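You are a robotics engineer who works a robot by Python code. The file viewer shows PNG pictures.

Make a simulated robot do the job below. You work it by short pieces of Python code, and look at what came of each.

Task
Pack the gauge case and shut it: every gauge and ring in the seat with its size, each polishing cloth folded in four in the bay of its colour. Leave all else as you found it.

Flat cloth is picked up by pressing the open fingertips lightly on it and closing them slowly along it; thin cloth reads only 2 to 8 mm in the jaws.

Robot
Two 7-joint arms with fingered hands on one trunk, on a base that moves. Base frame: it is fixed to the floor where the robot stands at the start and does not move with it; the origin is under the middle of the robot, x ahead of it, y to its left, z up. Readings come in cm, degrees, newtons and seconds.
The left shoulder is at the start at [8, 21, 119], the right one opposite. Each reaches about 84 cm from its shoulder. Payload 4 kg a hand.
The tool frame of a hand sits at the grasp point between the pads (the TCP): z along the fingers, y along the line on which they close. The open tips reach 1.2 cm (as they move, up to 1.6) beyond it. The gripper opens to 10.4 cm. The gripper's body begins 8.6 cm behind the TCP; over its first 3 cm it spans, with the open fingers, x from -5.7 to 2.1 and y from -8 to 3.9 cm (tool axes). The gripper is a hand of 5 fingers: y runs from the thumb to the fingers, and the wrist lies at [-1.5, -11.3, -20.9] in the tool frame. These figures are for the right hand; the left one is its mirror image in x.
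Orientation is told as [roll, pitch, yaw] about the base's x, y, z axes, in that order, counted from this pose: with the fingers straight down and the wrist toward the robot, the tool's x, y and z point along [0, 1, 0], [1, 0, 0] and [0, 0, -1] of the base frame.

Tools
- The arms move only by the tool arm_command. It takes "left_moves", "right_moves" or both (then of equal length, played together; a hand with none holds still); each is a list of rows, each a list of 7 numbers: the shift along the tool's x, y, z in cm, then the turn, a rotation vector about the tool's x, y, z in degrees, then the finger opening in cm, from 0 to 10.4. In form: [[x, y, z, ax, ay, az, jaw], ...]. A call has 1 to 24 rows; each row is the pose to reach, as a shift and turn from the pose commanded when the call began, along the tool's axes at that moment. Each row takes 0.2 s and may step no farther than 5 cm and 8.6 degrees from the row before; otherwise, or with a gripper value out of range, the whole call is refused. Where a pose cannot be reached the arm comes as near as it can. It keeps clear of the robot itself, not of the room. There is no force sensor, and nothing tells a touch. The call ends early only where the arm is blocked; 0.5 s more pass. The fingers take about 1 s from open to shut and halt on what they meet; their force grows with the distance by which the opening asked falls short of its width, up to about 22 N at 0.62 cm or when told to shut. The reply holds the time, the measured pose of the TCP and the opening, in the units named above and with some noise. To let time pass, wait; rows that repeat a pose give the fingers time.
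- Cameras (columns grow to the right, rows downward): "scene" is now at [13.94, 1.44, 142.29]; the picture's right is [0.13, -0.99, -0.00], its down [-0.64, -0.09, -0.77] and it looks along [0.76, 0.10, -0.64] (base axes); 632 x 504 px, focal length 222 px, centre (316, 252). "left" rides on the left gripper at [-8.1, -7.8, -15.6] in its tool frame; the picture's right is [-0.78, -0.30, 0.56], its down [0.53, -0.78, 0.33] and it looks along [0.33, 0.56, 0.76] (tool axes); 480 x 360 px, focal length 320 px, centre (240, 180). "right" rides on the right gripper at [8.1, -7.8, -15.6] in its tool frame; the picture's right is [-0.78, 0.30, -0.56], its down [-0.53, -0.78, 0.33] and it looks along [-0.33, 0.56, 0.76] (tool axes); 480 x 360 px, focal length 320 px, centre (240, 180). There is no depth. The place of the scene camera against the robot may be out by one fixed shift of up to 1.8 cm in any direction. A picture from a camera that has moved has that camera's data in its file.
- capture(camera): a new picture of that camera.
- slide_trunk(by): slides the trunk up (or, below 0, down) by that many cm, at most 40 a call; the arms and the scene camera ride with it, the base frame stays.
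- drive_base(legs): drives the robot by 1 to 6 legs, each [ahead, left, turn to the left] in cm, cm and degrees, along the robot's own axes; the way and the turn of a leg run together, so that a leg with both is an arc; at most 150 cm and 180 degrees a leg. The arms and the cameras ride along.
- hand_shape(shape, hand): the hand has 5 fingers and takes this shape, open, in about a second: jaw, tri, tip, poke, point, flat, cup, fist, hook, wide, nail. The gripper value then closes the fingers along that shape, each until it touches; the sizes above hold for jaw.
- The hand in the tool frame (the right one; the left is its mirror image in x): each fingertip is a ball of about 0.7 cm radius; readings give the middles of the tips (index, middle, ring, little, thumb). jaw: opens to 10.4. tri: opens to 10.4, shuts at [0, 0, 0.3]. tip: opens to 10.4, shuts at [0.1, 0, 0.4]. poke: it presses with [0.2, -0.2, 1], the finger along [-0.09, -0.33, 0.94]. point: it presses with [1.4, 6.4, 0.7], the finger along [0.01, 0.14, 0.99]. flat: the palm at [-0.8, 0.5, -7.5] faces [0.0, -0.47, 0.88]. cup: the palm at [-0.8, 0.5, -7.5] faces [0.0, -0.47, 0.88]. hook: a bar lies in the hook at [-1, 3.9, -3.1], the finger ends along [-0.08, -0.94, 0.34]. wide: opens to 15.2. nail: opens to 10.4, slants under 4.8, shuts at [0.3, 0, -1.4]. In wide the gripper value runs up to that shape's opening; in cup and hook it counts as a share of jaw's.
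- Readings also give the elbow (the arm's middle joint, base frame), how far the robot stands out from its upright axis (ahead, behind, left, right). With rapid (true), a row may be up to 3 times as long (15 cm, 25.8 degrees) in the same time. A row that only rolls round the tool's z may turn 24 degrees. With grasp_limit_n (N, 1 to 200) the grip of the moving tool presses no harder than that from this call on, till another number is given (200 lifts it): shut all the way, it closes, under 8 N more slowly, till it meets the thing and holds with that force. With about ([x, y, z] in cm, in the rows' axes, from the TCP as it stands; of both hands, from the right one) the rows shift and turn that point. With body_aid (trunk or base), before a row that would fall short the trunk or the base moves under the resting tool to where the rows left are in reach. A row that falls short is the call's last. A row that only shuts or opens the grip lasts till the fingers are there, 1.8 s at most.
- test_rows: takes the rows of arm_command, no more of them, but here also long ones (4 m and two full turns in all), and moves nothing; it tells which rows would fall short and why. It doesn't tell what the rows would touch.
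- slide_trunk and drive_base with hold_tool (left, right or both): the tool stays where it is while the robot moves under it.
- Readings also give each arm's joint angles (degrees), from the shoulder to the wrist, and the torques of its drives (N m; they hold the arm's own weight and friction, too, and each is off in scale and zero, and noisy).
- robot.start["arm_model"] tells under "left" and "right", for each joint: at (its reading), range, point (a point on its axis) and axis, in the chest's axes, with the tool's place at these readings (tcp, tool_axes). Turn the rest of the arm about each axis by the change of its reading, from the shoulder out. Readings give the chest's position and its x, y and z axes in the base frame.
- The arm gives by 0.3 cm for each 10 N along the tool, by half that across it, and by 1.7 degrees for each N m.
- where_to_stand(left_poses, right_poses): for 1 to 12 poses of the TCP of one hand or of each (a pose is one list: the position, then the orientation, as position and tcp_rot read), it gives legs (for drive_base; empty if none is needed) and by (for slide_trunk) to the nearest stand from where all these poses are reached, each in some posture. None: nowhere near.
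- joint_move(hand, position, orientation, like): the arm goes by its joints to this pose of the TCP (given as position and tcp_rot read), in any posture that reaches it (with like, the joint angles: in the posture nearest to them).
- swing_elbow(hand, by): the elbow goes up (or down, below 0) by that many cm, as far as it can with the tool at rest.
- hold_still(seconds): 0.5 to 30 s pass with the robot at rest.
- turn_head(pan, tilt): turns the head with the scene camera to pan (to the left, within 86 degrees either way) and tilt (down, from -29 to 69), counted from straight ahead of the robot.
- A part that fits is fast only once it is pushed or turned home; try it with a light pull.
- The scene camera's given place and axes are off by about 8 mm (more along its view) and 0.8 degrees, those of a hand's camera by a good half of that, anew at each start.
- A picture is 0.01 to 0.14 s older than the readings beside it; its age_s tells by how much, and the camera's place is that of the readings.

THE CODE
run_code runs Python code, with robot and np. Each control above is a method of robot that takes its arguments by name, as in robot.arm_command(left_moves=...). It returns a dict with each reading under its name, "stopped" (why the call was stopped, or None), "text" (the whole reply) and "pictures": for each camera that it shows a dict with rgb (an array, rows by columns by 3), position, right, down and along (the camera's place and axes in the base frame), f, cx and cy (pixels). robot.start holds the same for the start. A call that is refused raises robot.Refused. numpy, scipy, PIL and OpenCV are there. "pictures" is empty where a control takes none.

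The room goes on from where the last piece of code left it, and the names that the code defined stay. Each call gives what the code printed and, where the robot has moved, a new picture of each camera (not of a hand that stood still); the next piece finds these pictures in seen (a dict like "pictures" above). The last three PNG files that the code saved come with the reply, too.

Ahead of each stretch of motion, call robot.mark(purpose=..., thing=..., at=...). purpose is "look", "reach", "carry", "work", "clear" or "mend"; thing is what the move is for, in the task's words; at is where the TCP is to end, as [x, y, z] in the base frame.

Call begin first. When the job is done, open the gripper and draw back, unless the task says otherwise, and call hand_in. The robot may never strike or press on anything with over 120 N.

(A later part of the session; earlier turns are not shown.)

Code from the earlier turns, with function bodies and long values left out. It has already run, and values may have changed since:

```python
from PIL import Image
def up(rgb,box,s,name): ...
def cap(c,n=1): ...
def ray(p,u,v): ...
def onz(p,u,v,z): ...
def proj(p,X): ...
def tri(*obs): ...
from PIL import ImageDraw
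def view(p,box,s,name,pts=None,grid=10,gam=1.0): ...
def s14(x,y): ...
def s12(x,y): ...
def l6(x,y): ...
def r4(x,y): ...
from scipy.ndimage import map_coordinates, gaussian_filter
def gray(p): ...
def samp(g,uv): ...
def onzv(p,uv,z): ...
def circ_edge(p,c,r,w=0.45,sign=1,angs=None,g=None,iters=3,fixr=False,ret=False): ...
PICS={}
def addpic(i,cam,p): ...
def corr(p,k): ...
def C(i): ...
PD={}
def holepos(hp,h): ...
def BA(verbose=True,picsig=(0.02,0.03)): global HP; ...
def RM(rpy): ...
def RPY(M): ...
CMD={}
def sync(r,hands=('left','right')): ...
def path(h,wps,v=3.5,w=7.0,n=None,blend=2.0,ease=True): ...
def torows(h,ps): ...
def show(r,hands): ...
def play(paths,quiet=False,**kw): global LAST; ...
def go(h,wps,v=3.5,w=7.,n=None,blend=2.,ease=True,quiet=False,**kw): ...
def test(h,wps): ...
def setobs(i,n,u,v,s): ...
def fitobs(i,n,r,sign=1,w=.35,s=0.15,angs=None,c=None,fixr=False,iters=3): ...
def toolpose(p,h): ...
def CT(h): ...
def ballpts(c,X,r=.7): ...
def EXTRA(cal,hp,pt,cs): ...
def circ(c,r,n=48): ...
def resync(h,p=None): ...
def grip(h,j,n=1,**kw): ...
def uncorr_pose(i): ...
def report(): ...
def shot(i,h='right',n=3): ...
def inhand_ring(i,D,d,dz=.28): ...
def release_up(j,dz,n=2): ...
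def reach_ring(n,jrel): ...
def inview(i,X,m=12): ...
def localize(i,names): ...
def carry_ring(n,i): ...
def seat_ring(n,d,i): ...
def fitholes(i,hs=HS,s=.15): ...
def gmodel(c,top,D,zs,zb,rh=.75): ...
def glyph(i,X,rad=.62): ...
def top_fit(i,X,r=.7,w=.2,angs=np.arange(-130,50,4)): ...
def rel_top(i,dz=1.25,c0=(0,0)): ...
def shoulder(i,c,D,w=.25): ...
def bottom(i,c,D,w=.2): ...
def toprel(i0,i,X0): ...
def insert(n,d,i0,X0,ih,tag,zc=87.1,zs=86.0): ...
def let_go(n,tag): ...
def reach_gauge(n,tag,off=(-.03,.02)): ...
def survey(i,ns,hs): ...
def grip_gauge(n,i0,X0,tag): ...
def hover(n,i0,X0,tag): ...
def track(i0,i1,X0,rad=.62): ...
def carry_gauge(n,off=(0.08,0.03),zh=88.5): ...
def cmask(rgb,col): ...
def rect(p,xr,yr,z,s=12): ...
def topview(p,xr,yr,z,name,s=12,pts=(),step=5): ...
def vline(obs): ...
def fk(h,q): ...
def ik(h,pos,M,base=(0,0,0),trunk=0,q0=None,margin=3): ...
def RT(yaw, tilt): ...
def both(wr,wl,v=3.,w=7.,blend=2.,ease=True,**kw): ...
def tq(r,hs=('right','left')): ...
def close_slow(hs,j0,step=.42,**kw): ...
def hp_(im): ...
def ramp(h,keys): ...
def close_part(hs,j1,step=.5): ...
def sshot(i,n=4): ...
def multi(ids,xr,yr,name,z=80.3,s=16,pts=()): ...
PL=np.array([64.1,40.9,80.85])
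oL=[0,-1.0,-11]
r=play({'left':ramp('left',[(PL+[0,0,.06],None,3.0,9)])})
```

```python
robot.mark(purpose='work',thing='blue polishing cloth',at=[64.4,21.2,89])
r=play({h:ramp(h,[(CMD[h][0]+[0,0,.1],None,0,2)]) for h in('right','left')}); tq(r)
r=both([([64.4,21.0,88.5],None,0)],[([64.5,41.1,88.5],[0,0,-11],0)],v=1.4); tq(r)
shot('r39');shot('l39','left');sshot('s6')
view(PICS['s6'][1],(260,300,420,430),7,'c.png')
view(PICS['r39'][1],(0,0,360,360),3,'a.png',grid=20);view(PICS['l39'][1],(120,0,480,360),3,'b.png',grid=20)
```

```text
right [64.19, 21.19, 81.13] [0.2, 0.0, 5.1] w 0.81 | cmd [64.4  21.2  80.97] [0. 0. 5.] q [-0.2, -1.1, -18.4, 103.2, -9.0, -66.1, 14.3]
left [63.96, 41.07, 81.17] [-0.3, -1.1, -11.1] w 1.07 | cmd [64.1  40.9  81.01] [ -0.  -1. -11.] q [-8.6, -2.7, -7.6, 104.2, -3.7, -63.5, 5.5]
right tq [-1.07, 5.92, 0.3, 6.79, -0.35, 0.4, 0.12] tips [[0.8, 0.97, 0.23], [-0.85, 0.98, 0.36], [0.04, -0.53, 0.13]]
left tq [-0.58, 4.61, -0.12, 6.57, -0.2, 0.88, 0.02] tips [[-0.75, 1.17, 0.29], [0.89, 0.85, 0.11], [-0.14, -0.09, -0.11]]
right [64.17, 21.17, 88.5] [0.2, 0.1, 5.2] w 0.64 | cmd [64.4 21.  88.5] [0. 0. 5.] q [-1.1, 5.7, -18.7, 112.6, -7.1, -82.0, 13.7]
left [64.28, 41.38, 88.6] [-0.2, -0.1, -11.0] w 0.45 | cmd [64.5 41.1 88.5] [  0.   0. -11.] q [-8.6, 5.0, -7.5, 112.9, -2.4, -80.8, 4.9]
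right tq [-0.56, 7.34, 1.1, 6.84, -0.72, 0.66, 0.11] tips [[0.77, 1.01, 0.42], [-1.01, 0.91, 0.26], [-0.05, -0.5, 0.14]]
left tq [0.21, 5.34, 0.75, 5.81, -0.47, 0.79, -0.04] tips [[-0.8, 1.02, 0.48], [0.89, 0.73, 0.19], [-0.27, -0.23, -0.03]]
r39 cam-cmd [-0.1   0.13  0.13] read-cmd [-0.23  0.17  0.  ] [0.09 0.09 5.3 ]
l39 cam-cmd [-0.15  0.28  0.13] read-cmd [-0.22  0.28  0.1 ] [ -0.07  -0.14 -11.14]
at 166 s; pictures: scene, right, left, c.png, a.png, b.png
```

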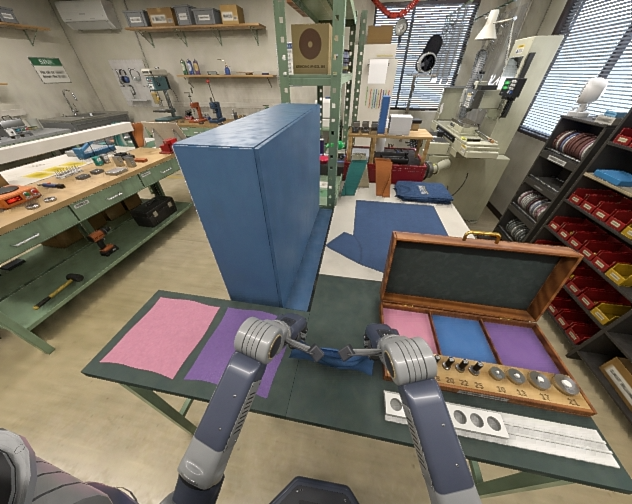

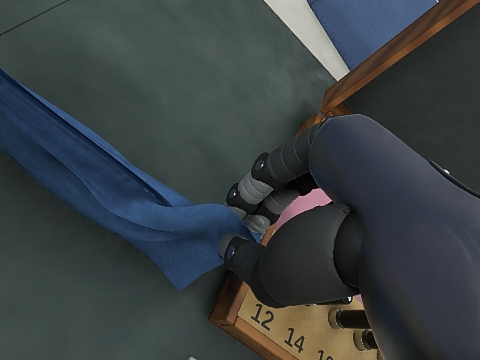

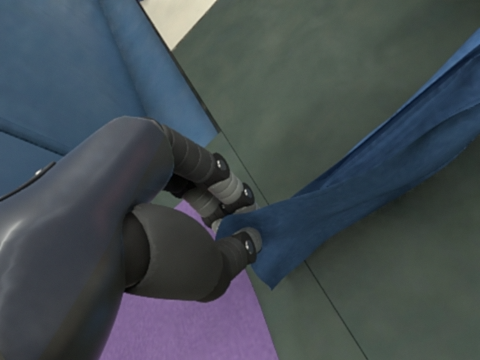

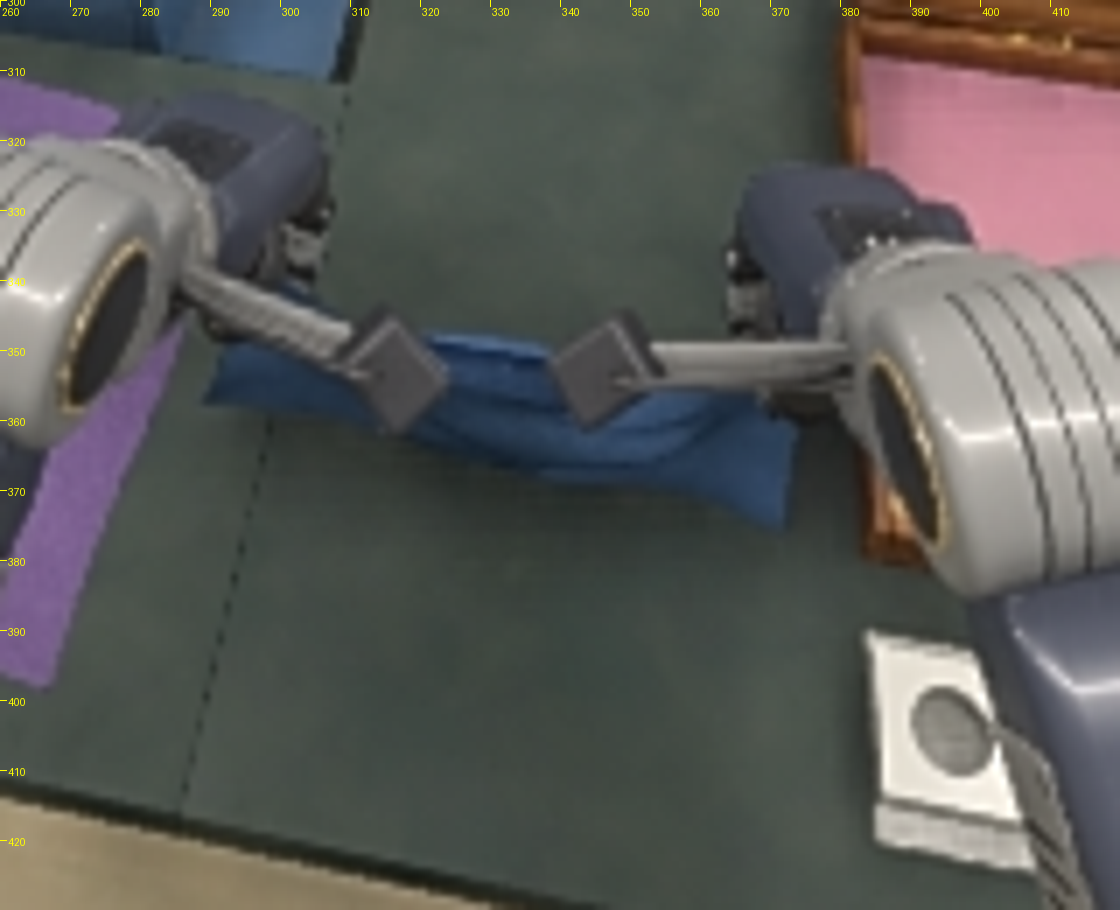

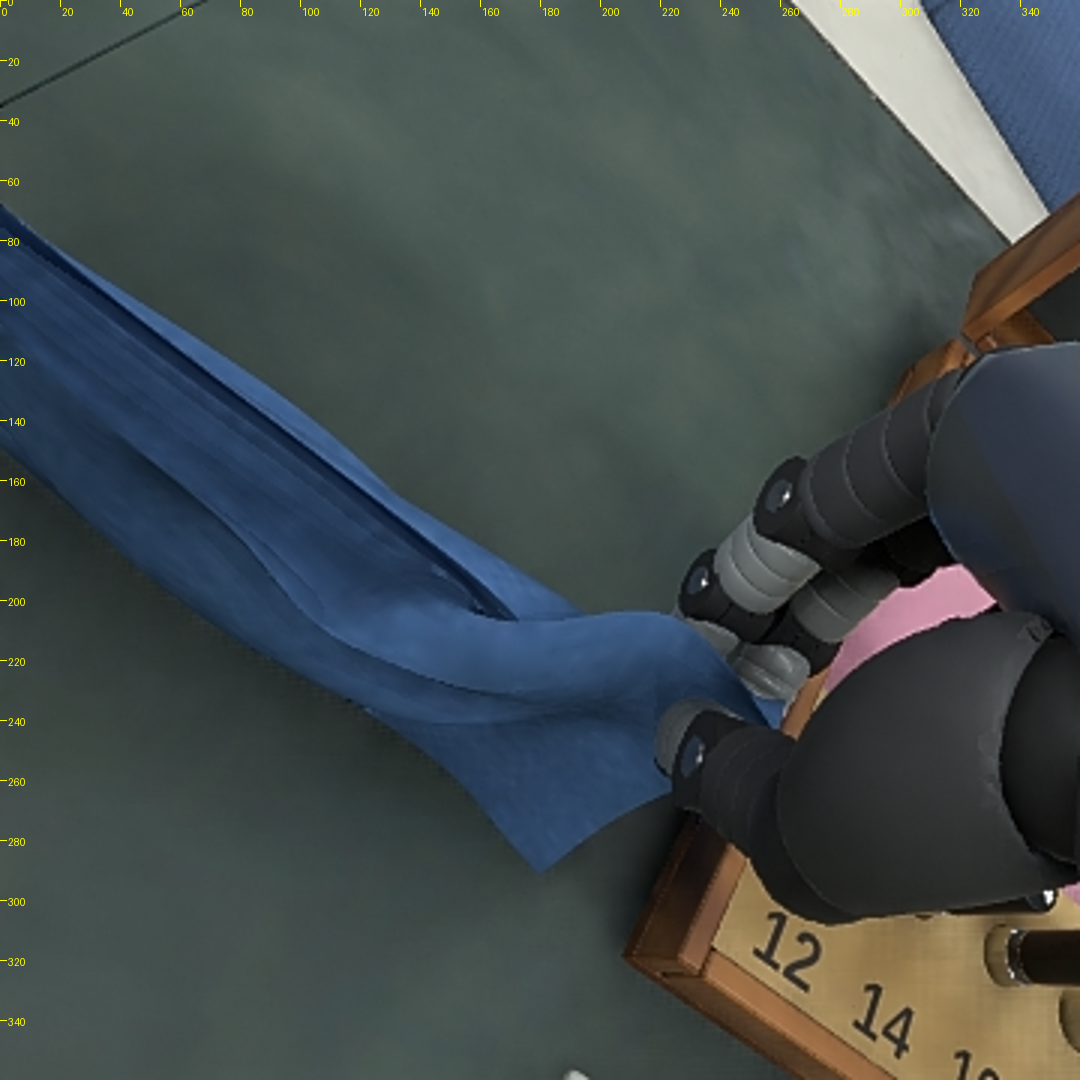

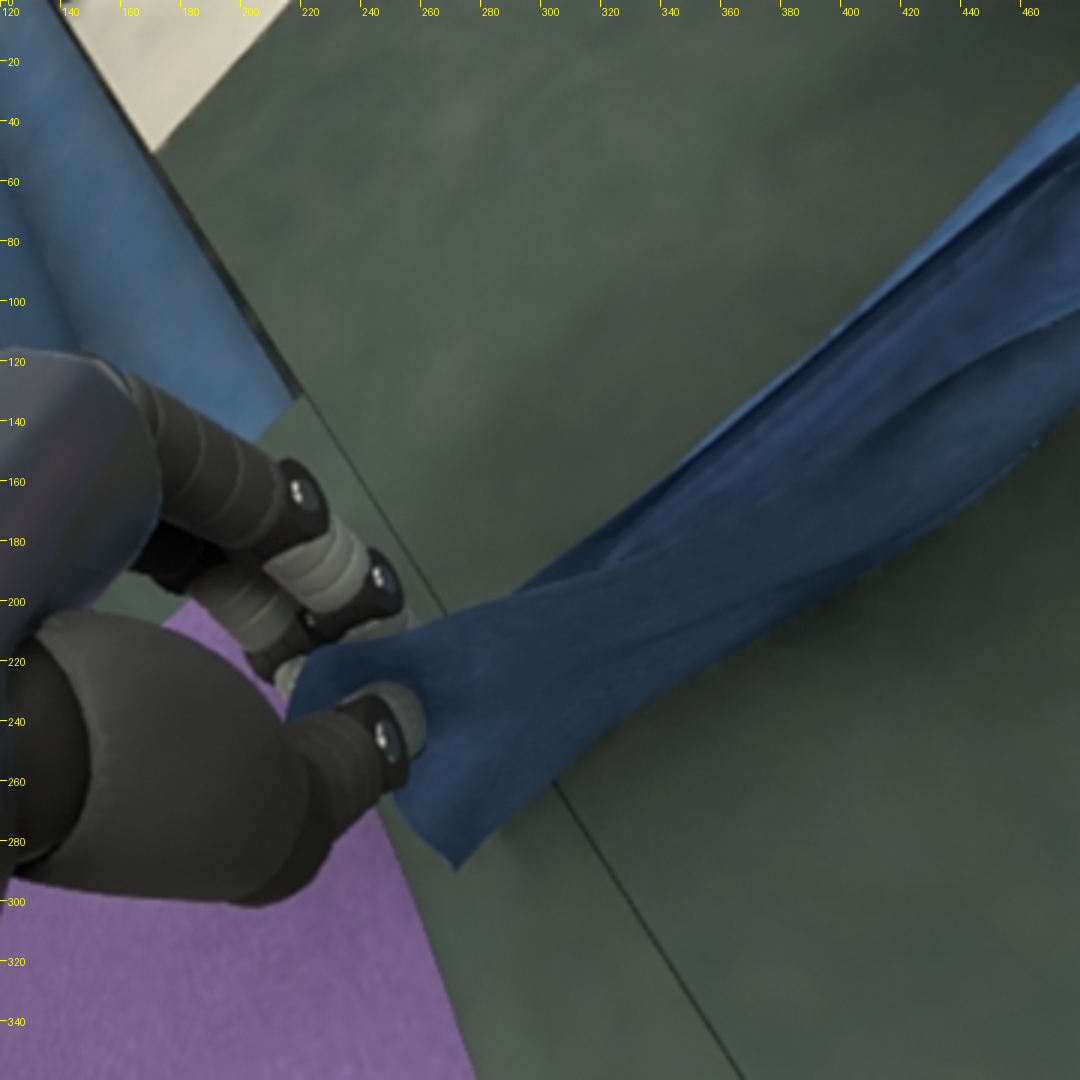

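```python
robot.mark(purpose='work',thing='blue polishing cloth',at=[74,20.6,82.2])
wr=[([67,20.9,87.5],[0,8,5],0),([72,20.7,83.2],[0,28,5],0),([74,20.6,82.2],[0,32,5],0)]
wl=[([67.2,41.1,87.5],[0,8,-11],0),([72.5,41.0,83.2],[0,28,-11],0),([74.6,40.9,82.2],[0,32,-11],0)]
print(test('right',wr));print(test('left',wl))
r=both(wr,wl,v=1.2,w=4); tq(r)
shot('r40');shot('l40','left');sshot('s7')
multi(('l40','s7','r40'),(54,84),(16,46),'a.png',s=16)
```

```text
every row is in reach
right fingertips at the last pose, as now bent (base frame): [[74.4, 21.5, 81.5], [74.5, 19.7, 81.6], [77.2, 18.4, 88.2], [77.4, 17.2, 88.5], [73.3, 20.6, 82.5]]
every row is in reach
left fingertips at the last pose, as now bent (base frame): [[75.0, 40.1, 81.4], [75.1, 41.8, 81.8], [77.9, 42.9, 88.1], [78.3, 44.1, 88.6], [74.4, 40.9, 82.4]]
right [73.78, 20.62, 82.44] [0.0, 31.9, 4.9] w 0.36 | cmd [74.  20.6 82.2] [-0. 32.  5.] q [-4.2, 42.4, -13.7, 56.3, 8.3, -92.6, 10.6]
left [74.58, 41.13, 82.22] [-0.2, 31.8, -11.0] w 0.46 | cmd [74.6 40.9 82.2] [ -0.  32. -11.] q [-9.0, 43.7, -5.4, 53.1, 3.6, -91.3, 2.5]
right tq [-0.16, 14.34, 1.16, 7.03, -0.65, 0.09, 0.11] tips [[0.77, 1.01, 0.42], [-0.71, 0.75, 0.26], [0.08, -0.46, 0.13]]
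left tq [0.19, 12.78, 0.3, 6.3, -0.49, 0.11, -0.02] tips [[-0.8, 1.02, 0.48], [0.89, 0.73, 0.19], [-0.27, -0.23, -0.03]]
r40 cam-cmd [-0.05  0.06  0.19] read-cmd [-0.22  0.02  0.24] [-0.07 31.73  5.01]
l40 cam-cmd [-0.05  0.04  0.02] read-cmd [-0.02  0.23  0.02] [ -0.12  31.72 -10.96]
at 169 s; pictures: scene, right, left, a.png
```

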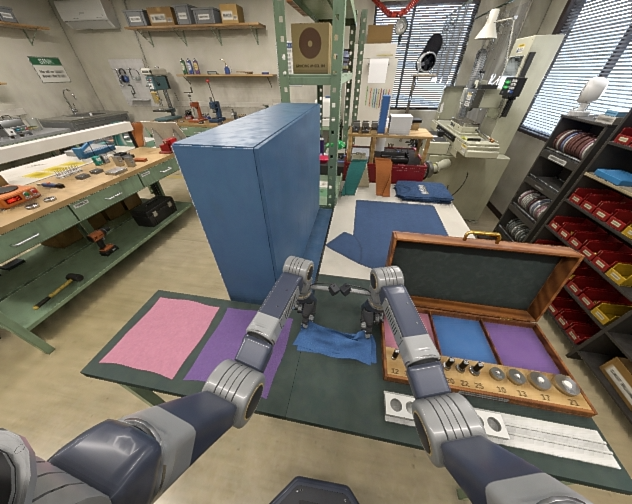

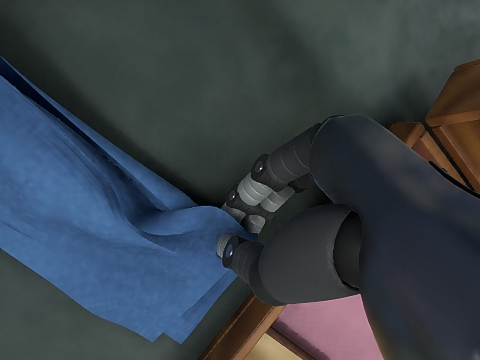

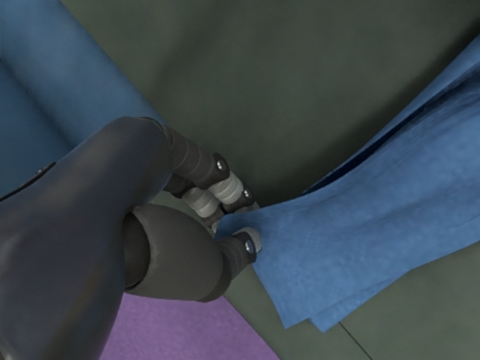

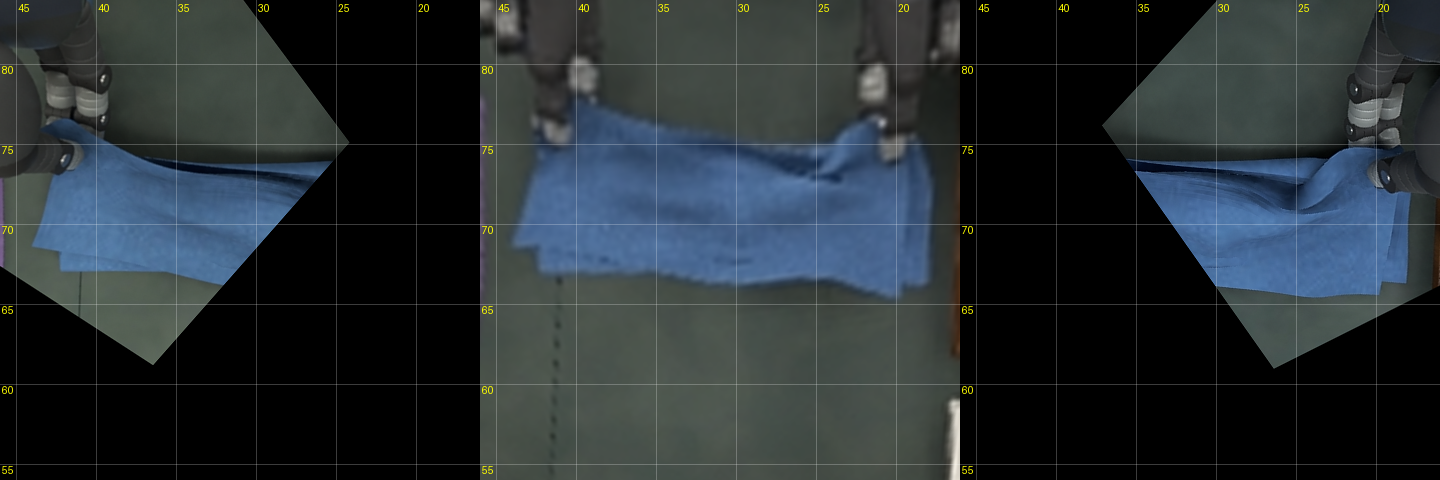

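```python
robot.mark(purpose='clear',thing='blue polishing cloth',at=[72,20.6,92])
pr=ramp('right',[([74.3,20.6,82.5],None,1.2,2),([75,20.6,83.5],None,4,3)]); pl=ramp('left',[([74.9,40.9,82.6],None,1.2,2),([75.6,40.9,83.6],None,4,3)])
r=play({'right':pr,'left':pl})
r=both([([75,20.4,87],[0,25,5],4),([72,19.5,91],[0,8,5],4)],[([75.6,41,87],[0,25,-11],4),([72.5,42.5,91],[0,8,-11],4)],v=2.5)
shot('r41');shot('l41','left');sshot('s8')
multi(('l41','s8','r41'),(56,84),(16,46),'a.png',s=17)
view(PICS['r41'][1],(0,60,300,360),3.5,'b.png',grid=20);view(PICS['l41'][1],(180,60,480,360),3.5,'c.png',grid=20)
```

```text
right [74.83, 20.58, 83.62] [0.0, 31.9, 4.8] w 3.89 | cmd [75.  20.6 83.5] [-0. 32.  5.] q [-4.4, 45.0, -13.5, 54.4, 8.6, -93.3, 10.3]
left [75.54, 41.2, 83.7] [-0.1, 31.8, -11.0] w 3.96 | cmd [75.6 40.9 83.6] [ -0.  32. -11.] q [-8.9, 46.3, -5.3, 51.4, 3.8, -92.3, 2.2]
right [71.91, 19.58, 91.28] [0.0, 7.9, 4.7] w 3.93 | cmd [72.  19.5 91. ] [0. 8. 5.] q [0.1, 27.3, -15.3, 95.1, 1.8, -92.6, 11.1]
left [72.31, 42.74, 91.01] [-0.2, 7.9, -10.8] w 3.97 | cmd [72.5 42.5 91. ] [ -0.   8. -11.] q [-5.7, 27.5, -5.3, 93.6, 2.4, -91.8, 0.9]
r41 cam-cmd [-0.06  0.02  0.05] read-cmd [-0.09  0.08  0.28] [-0.04  7.75  4.7 ]
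l41 cam-cmd [-0.07  0.21  0.11] read-cmd [-0.19  0.24  0.01] [ -0.13   7.78 -10.93]
at 173 s; pictures: scene, right, left, a.png, b.png, c.png
```

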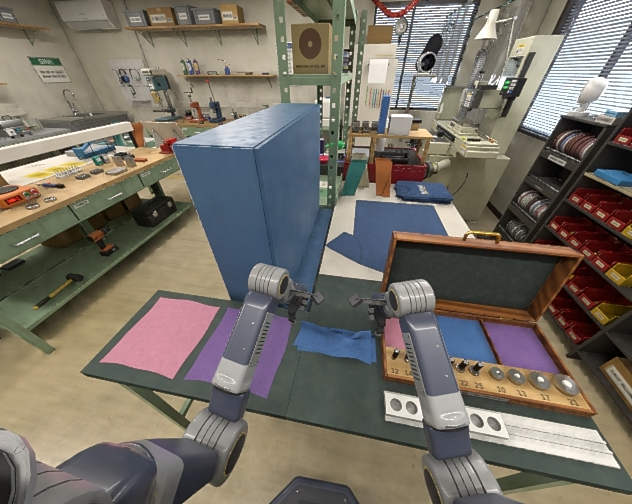

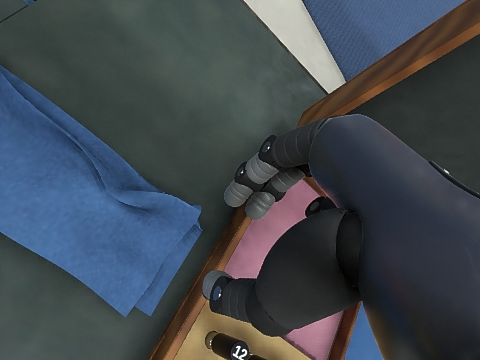

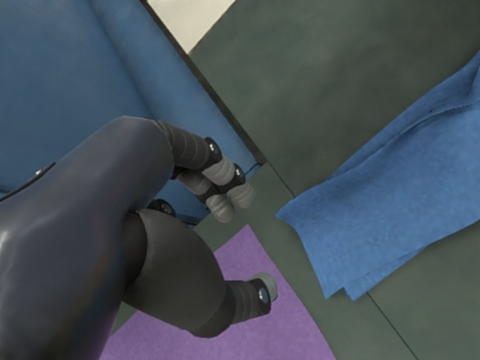

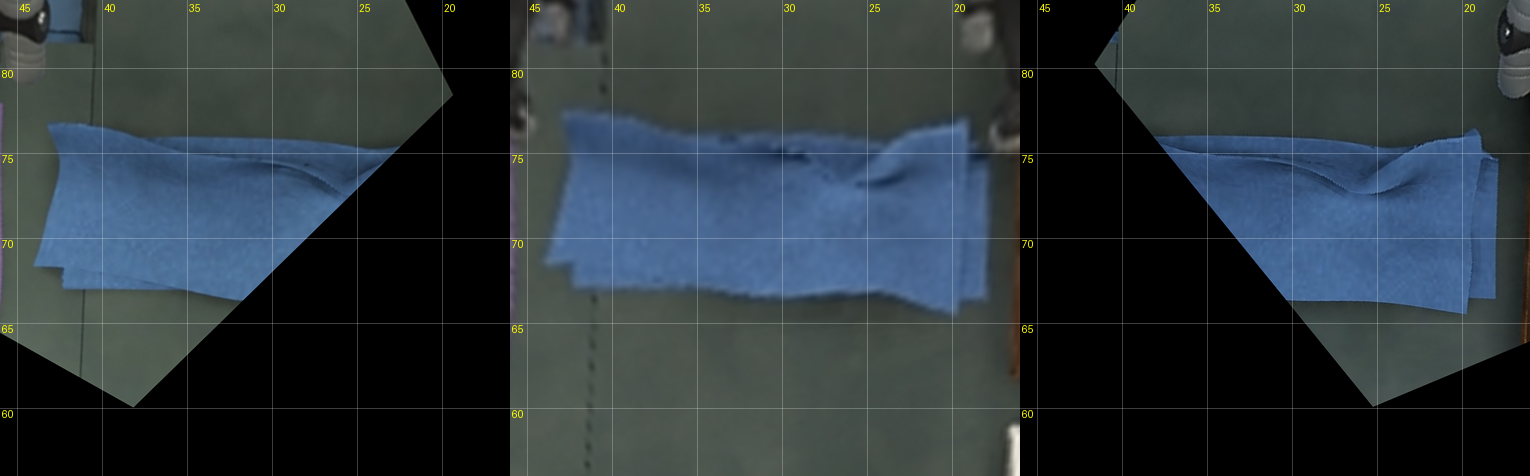

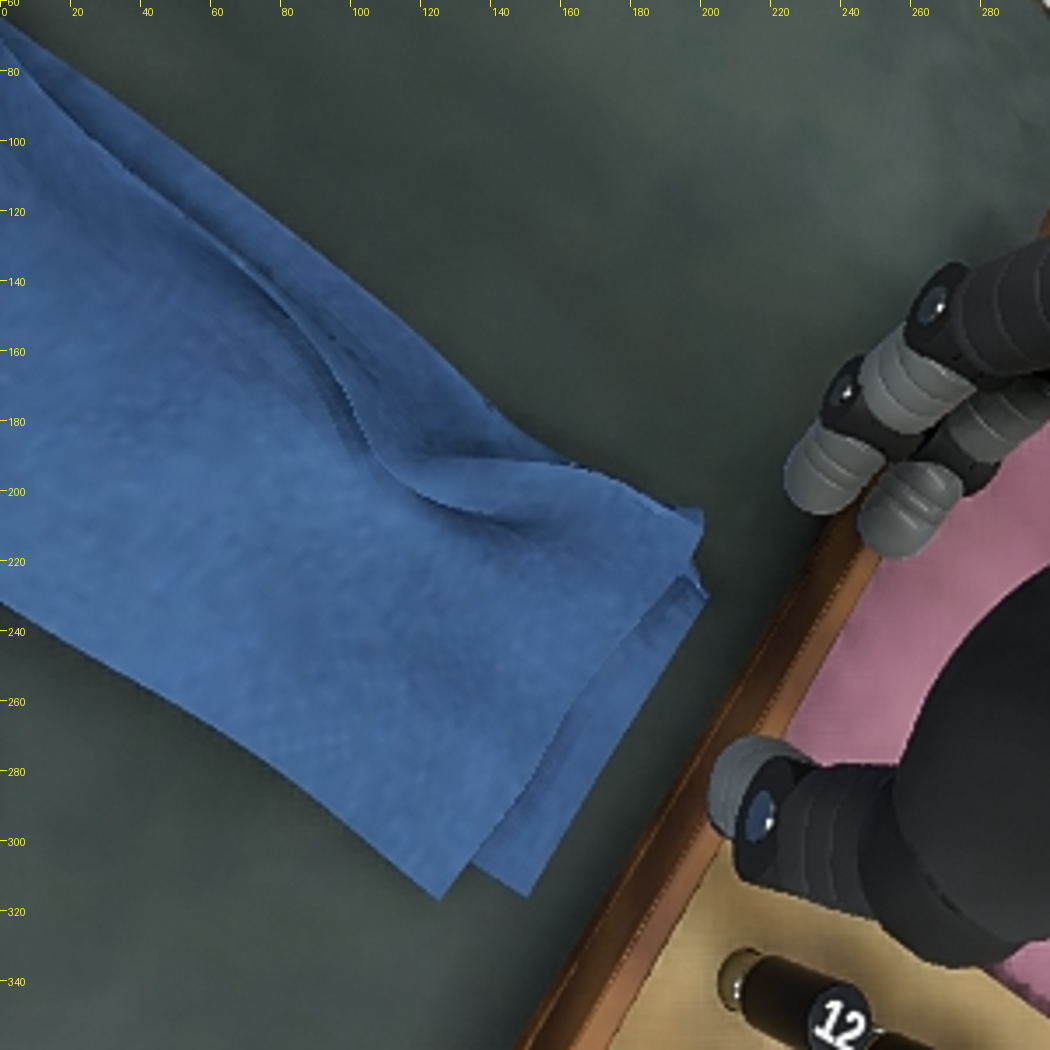

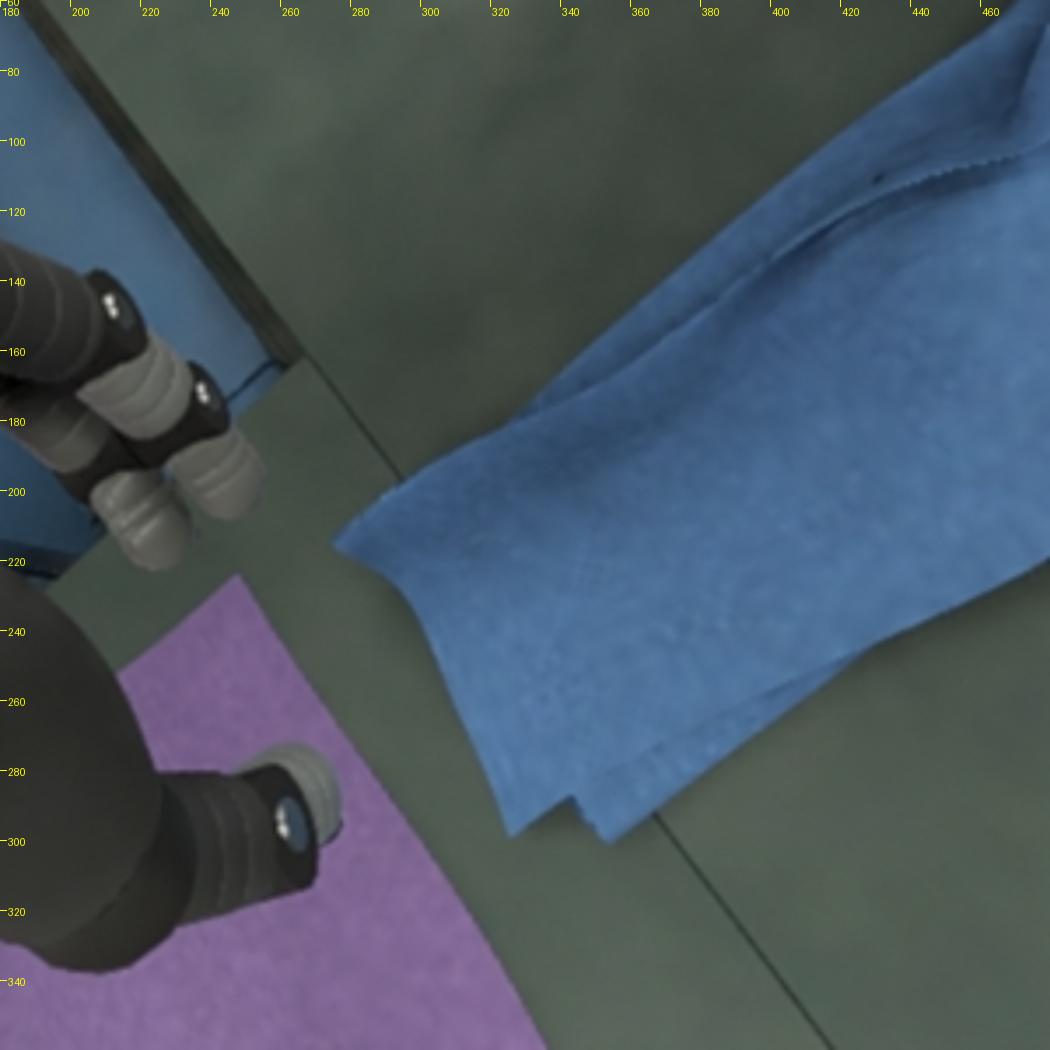

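```python
def blueness(rgb):
    r_=rgb.astype(float); return r_[...,2]-r_[...,1]
def trace(i,xr,yr,axis,z=80.3,s=30,first=True):
    A=rect(C(i),xr,yr,z,s); g=gaussian_filter(gray({'rgb':A})*0+A[...,2].astype(float),1.5)
    if axis==1: g=g.T
    out=[]
    for k in range(g.shape[0]):
        row=g[k]; d=np.abs(np.gradient(row)); j=np.argmax(d[6:-6])+6; w=d[j-6:j+7]; w=np.clip(w-.5*w.max(),0,None); out.append((w*np.arange(j-6,j+7)).sum()/w.sum())
    out=np.array(out)/s; t=np.arange(len(out))/s
    return (xr[1]-t,yr[1]-out) if axis==0 else (yr[1]-t,xr[1]-out)
im=Image.new('RGB',(1400,900),'white'); d=ImageDraw.Draw(im)
for k,(i,xr,yr,ax) in enumerate((('p20',(52.3,76.3),(17,20.5),0),('r18',(58,76.3),(17,20.5),0),('o12',(62,76.3),(17.1,20.5),0))):
    t,e=trace(i,xr,yr,ax); sl=np.gradient(gaussian_filter(e,7),t)
    d.line([(50+(a-50)*48,250-b*1200) for a,b in zip(t,sl)],fill=['red','blue','green'][k])
for k,(i,xr,yr,ax) in enumerate((('o12',(75.5,79.5),(18.5,36),1),('v12',(75.5,79.5),(18.5,38),1),('r31',(75.5,79.5),(18.5,42),1))):
    t,e=trace(i,xr,yr,ax); sl=np.gradient(gaussian_filter(e,7),t)
    d.line([(50+(a-17)*48,700-b*1200) for a,b in zip(t,sl)],fill=['red','blue','green'][k])
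for a in range(0,28): d.text((50+a*48,430),str(50+a),fill='black'); d.text((50+a*48,880),str(17+a),fill='black')
im.save('a.png')
view(PICS['r41'][1],(90,170,220,330),7,'b.png',gam=.8)
view(PICS['r40'][1],(100,170,280,360),6,'c.png',gam=.8)
```

```text
code60:9: RuntimeWarning: invalid value encountered in scalar divide
  row=g[k]; d=np.abs(np.gradient(row)); j=np.argmax(d[6:-6])+6; w=d[j-6:j+7]; w=np.clip(w-.5*w.max(),0,None); out.append((w*np.arange(j-6,j+7)).sum()/w.sum())
at 173 s; pictures: a.png, b.png, c.png
```

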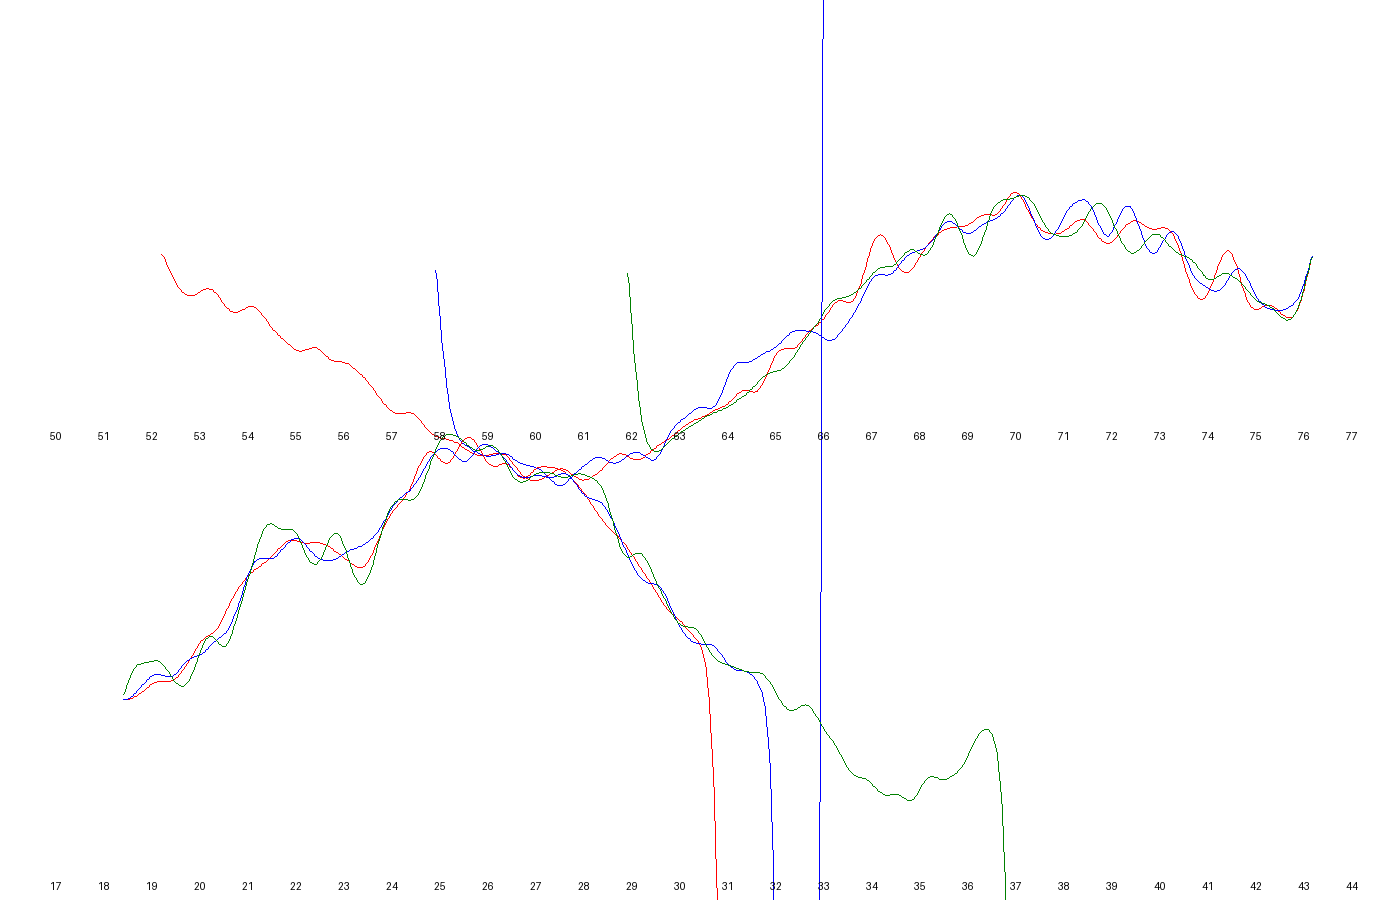

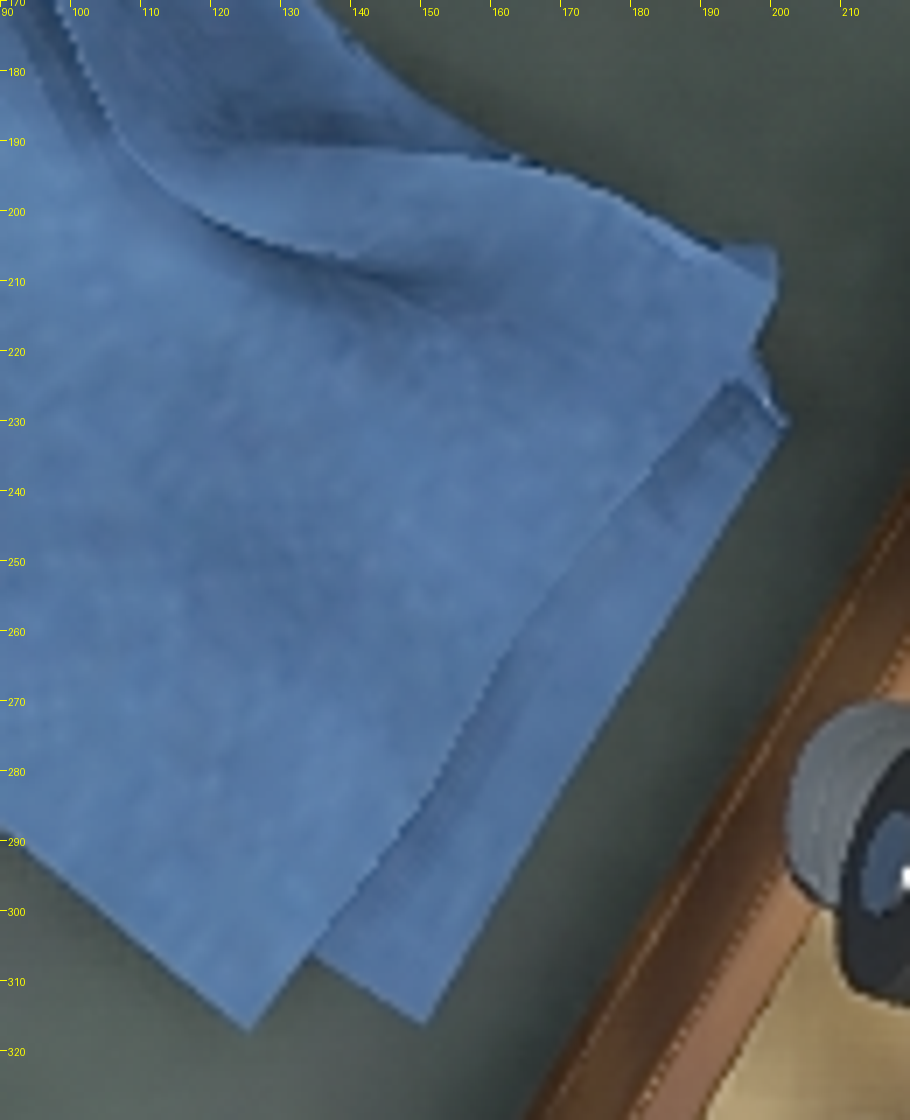

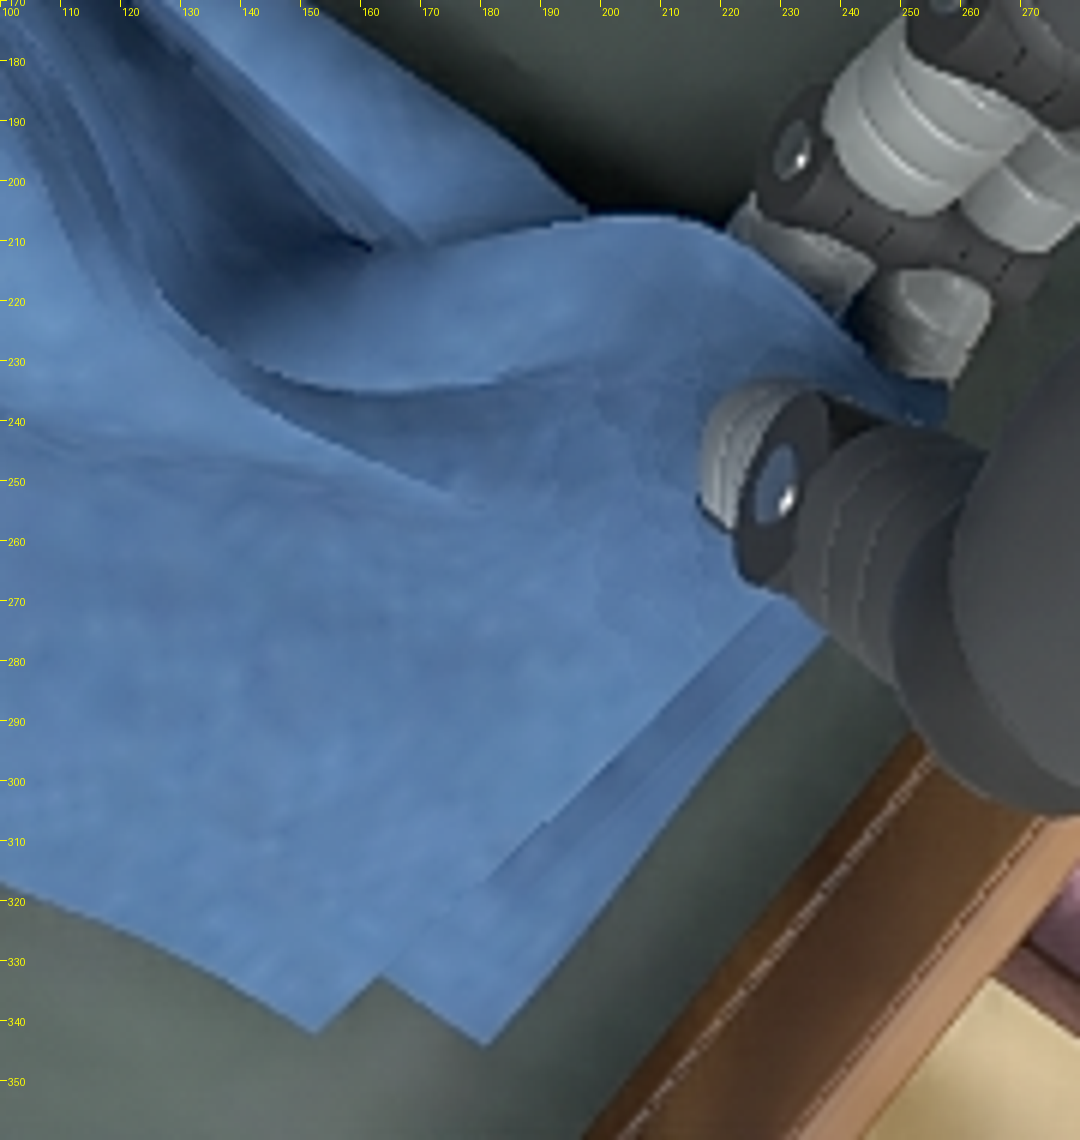

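```python
robot.mark(purpose='mend',thing='blue polishing cloth',at=[61,21.8,81])
PR=np.array([67.8,21.8,81.05]);PL=np.array([70.1,41.2,81.1])
r=both([(PR+[0,0,3],[0,0,8],.6),(PR+[0,0,.8],None,.6)],[(PL+[0,0,3],[0,0,-12],.6),(PL+[0,0,.8],None,.6)],v=2.4); tq(r)
r=play({'right':ramp('right',[(PR,None,None,3)]),'left':ramp('left',[(PL,None,None,3)])}); tq(r)
r=play({'right':ramp('right',[(PR+[-3,0,-.13],None,None,5),(PR+[-6,0,-.13],None,None,4)]),'left':ramp('left',[(PL+[-3,0,-.1],None,None,5),(PL+[-6.6,0,-.16],None,None,4)])}); tq(r)
shot('r42');shot('l42','left');sshot('s9')
multi(('l42','s9','r42'),(52,84),(16,46),'a.png',s=17)
```

```text
right [67.67, 21.85, 81.99] [-0.1, -0.1, 7.7] w 0.98 | cmd [67.8  21.8  81.85] [0. 0. 8.] q [-0.6, 6.3, -18.1, 98.0, -5.4, -67.5, 11.8]
left [70.03, 41.38, 81.87] [-0.1, 0.1, -12.2] w 1.05 | cmd [70.1 41.2 81.9] [  0.   0. -12.] q [-6.7, 9.8, -6.6, 94.0, 0.3, -66.6, 1.5]
right tq [-1.25, 7.88, 0.3, 7.96, -0.32, 0.67, 0.15] tips [[0.76, 0.68, 0.13], [-0.86, 0.73, 0.22], [0.05, -0.42, -0.01]]
left tq [-0.63, 6.87, 0.19, 6.94, -0.13, 0.78, 0.08] tips [[-0.77, 0.72, 0.25], [0.91, 0.79, 0.13], [0.04, -0.46, -0.03]]
right [67.61, 21.84, 81.32] [-0.1, -0.2, 7.7] w 0.51 | cmd [67.8  21.8  81.05] [0. 0. 8.] q [-0.5, 5.8, -18.0, 97.1, -5.6, -66.0, 11.7]
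left [69.9, 41.36, 81.28] [-0.1, 0.1, -12.2] w 0.67 | cmd [70.1 41.2 81.1] [  0.   0. -12.] q [-6.7, 9.4, -6.6, 93.0, 0.2, -65.2, 1.5]
right tq [-1.5, 7.69, -0.14, 7.06, -0.13, 0.48, 0.18] tips [[0.88, 1.03, 0.39], [-0.9, 0.96, 0.45], [-0.16, -1.01, 0.32]]
left tq [-0.52, 6.47, -0.09, 5.33, -0.06, 0.59, 0.06] tips [[-0.89, 0.99, 0.45], [0.87, 0.94, 0.4], [-0.04, -1.17, 0.29]]
right [61.78, 21.84, 81.27] [-0.2, -0.4, 7.8] w 0.5 | cmd [61.8  21.8  80.92] [0. 0. 8.] q [-1.1, -5.9, -18.4, 107.2, -9.5, -64.7, 12.1]
left [63.43, 41.47, 81.23] [0.0, -0.3, -11.9] w 0.54 | cmd [63.5  41.2  80.94] [  0.   0. -12.] q [-7.7, -2.8, -7.5, 104.8, -2.4, -64.7, 3.4]
right tq [-1.22, 3.49, -0.22, 4.79, 0.11, -0.41, 0.08] tips [[0.88, 1.03, 0.39], [-0.96, 1.04, 0.44], [0.04, -0.9, 0.29]]
left tq [-0.92, 3.06, -0.36, 4.46, 0.01, 0.05, -0.02] tips [[-0.91, 0.89, 0.32], [0.82, 1.01, 0.4], [-0.04, -0.99, 0.39]]
r42 cam-cmd [0.16 0.05 0.23] read-cmd [-0.02  0.04  0.35] [-0.23 -0.49  7.95]
l42 cam-cmd [0.02 0.2  0.07] read-cmd [-0.07  0.27  0.29] [ -0.06  -0.12 -12.03]
at 178 s; pictures: scene, right, left, a.png
```

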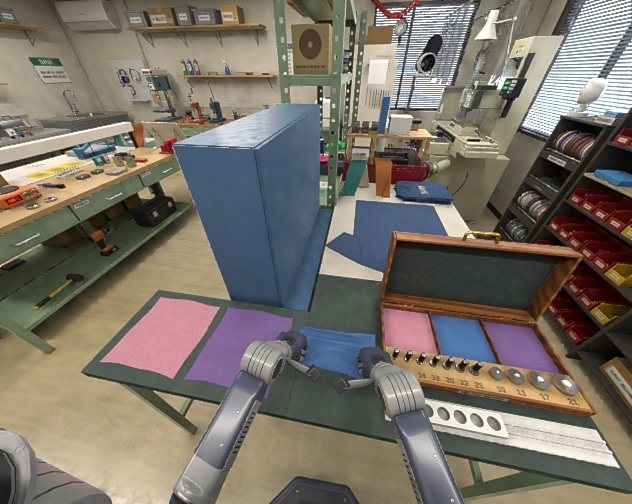

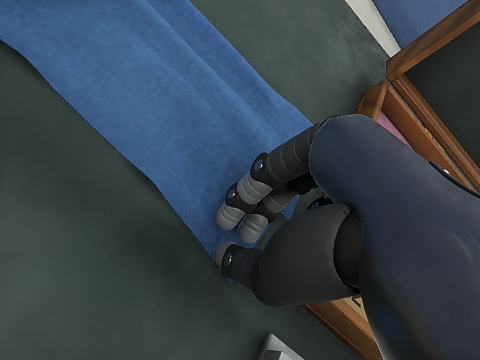

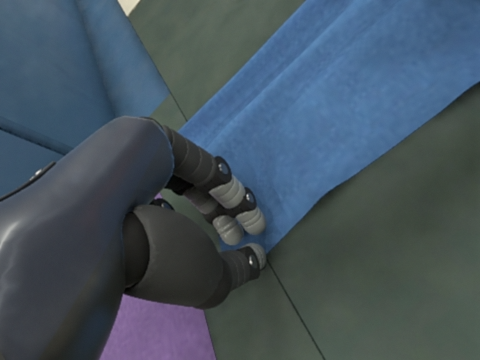

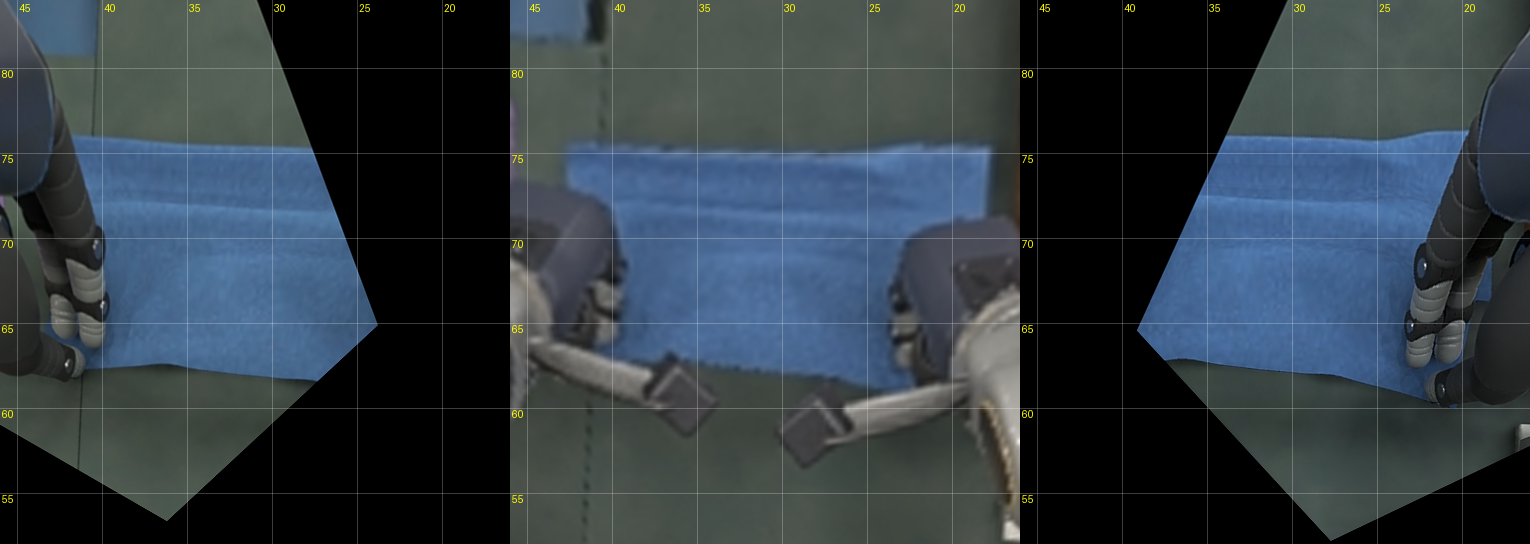

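```python
robot.mark(purpose='mend',thing='blue polishing cloth',at=[54.5,21.8,81])
r=both([([54.4,21.6,80.95],None,None)],[([54.8,41.4,80.97],None,None)],v=.9); tq(r)
shot('r43');shot('l43','left');sshot('s10')
multi(('l43','s10','r43'),(46,80),(16,46),'a.png',s=17)
```

```text
right [54.43, 21.77, 81.32] [-0.1, -0.4, 7.8] w 0.76 | cmd [54.4  21.6  80.95] [0. 0. 8.] q [-1.6, -22.0, -19.8, 117.1, -15.4, -59.5, 13.3]
left [54.82, 41.56, 81.31] [-0.1, -0.4, -12.0] w 0.66 | cmd [54.8  41.4  80.97] [  0.   0. -12.] q [-9.3, -20.9, -9.7, 117.4, -7.5, -59.5, 6.9]
right tq [-1.19, 0.09, -0.63, 4.7, -0.12, -0.34, 0.02] tips [[0.89, 1.21, 0.45], [-0.88, 0.96, 0.35], [-0.05, -1.15, 0.29]]
left tq [-1.0, -2.01, -0.65, 4.47, -0.04, -0.44, -0.03] tips [[-0.79, 1.3, 0.49], [0.82, 1.01, 0.4], [0.03, -1.1, 0.22]]
r43 cam-cmd [ 0.06 -0.    0.21] read-cmd [0.03 0.17 0.37] [ 0.06 -0.63  7.66]
l43 cam-cmd [0.14 0.07 0.39] read-cmd [0.02 0.16 0.34] [ -0.11  -0.54 -12.03]
at 181 s; pictures: scene, right, left, a.png
```

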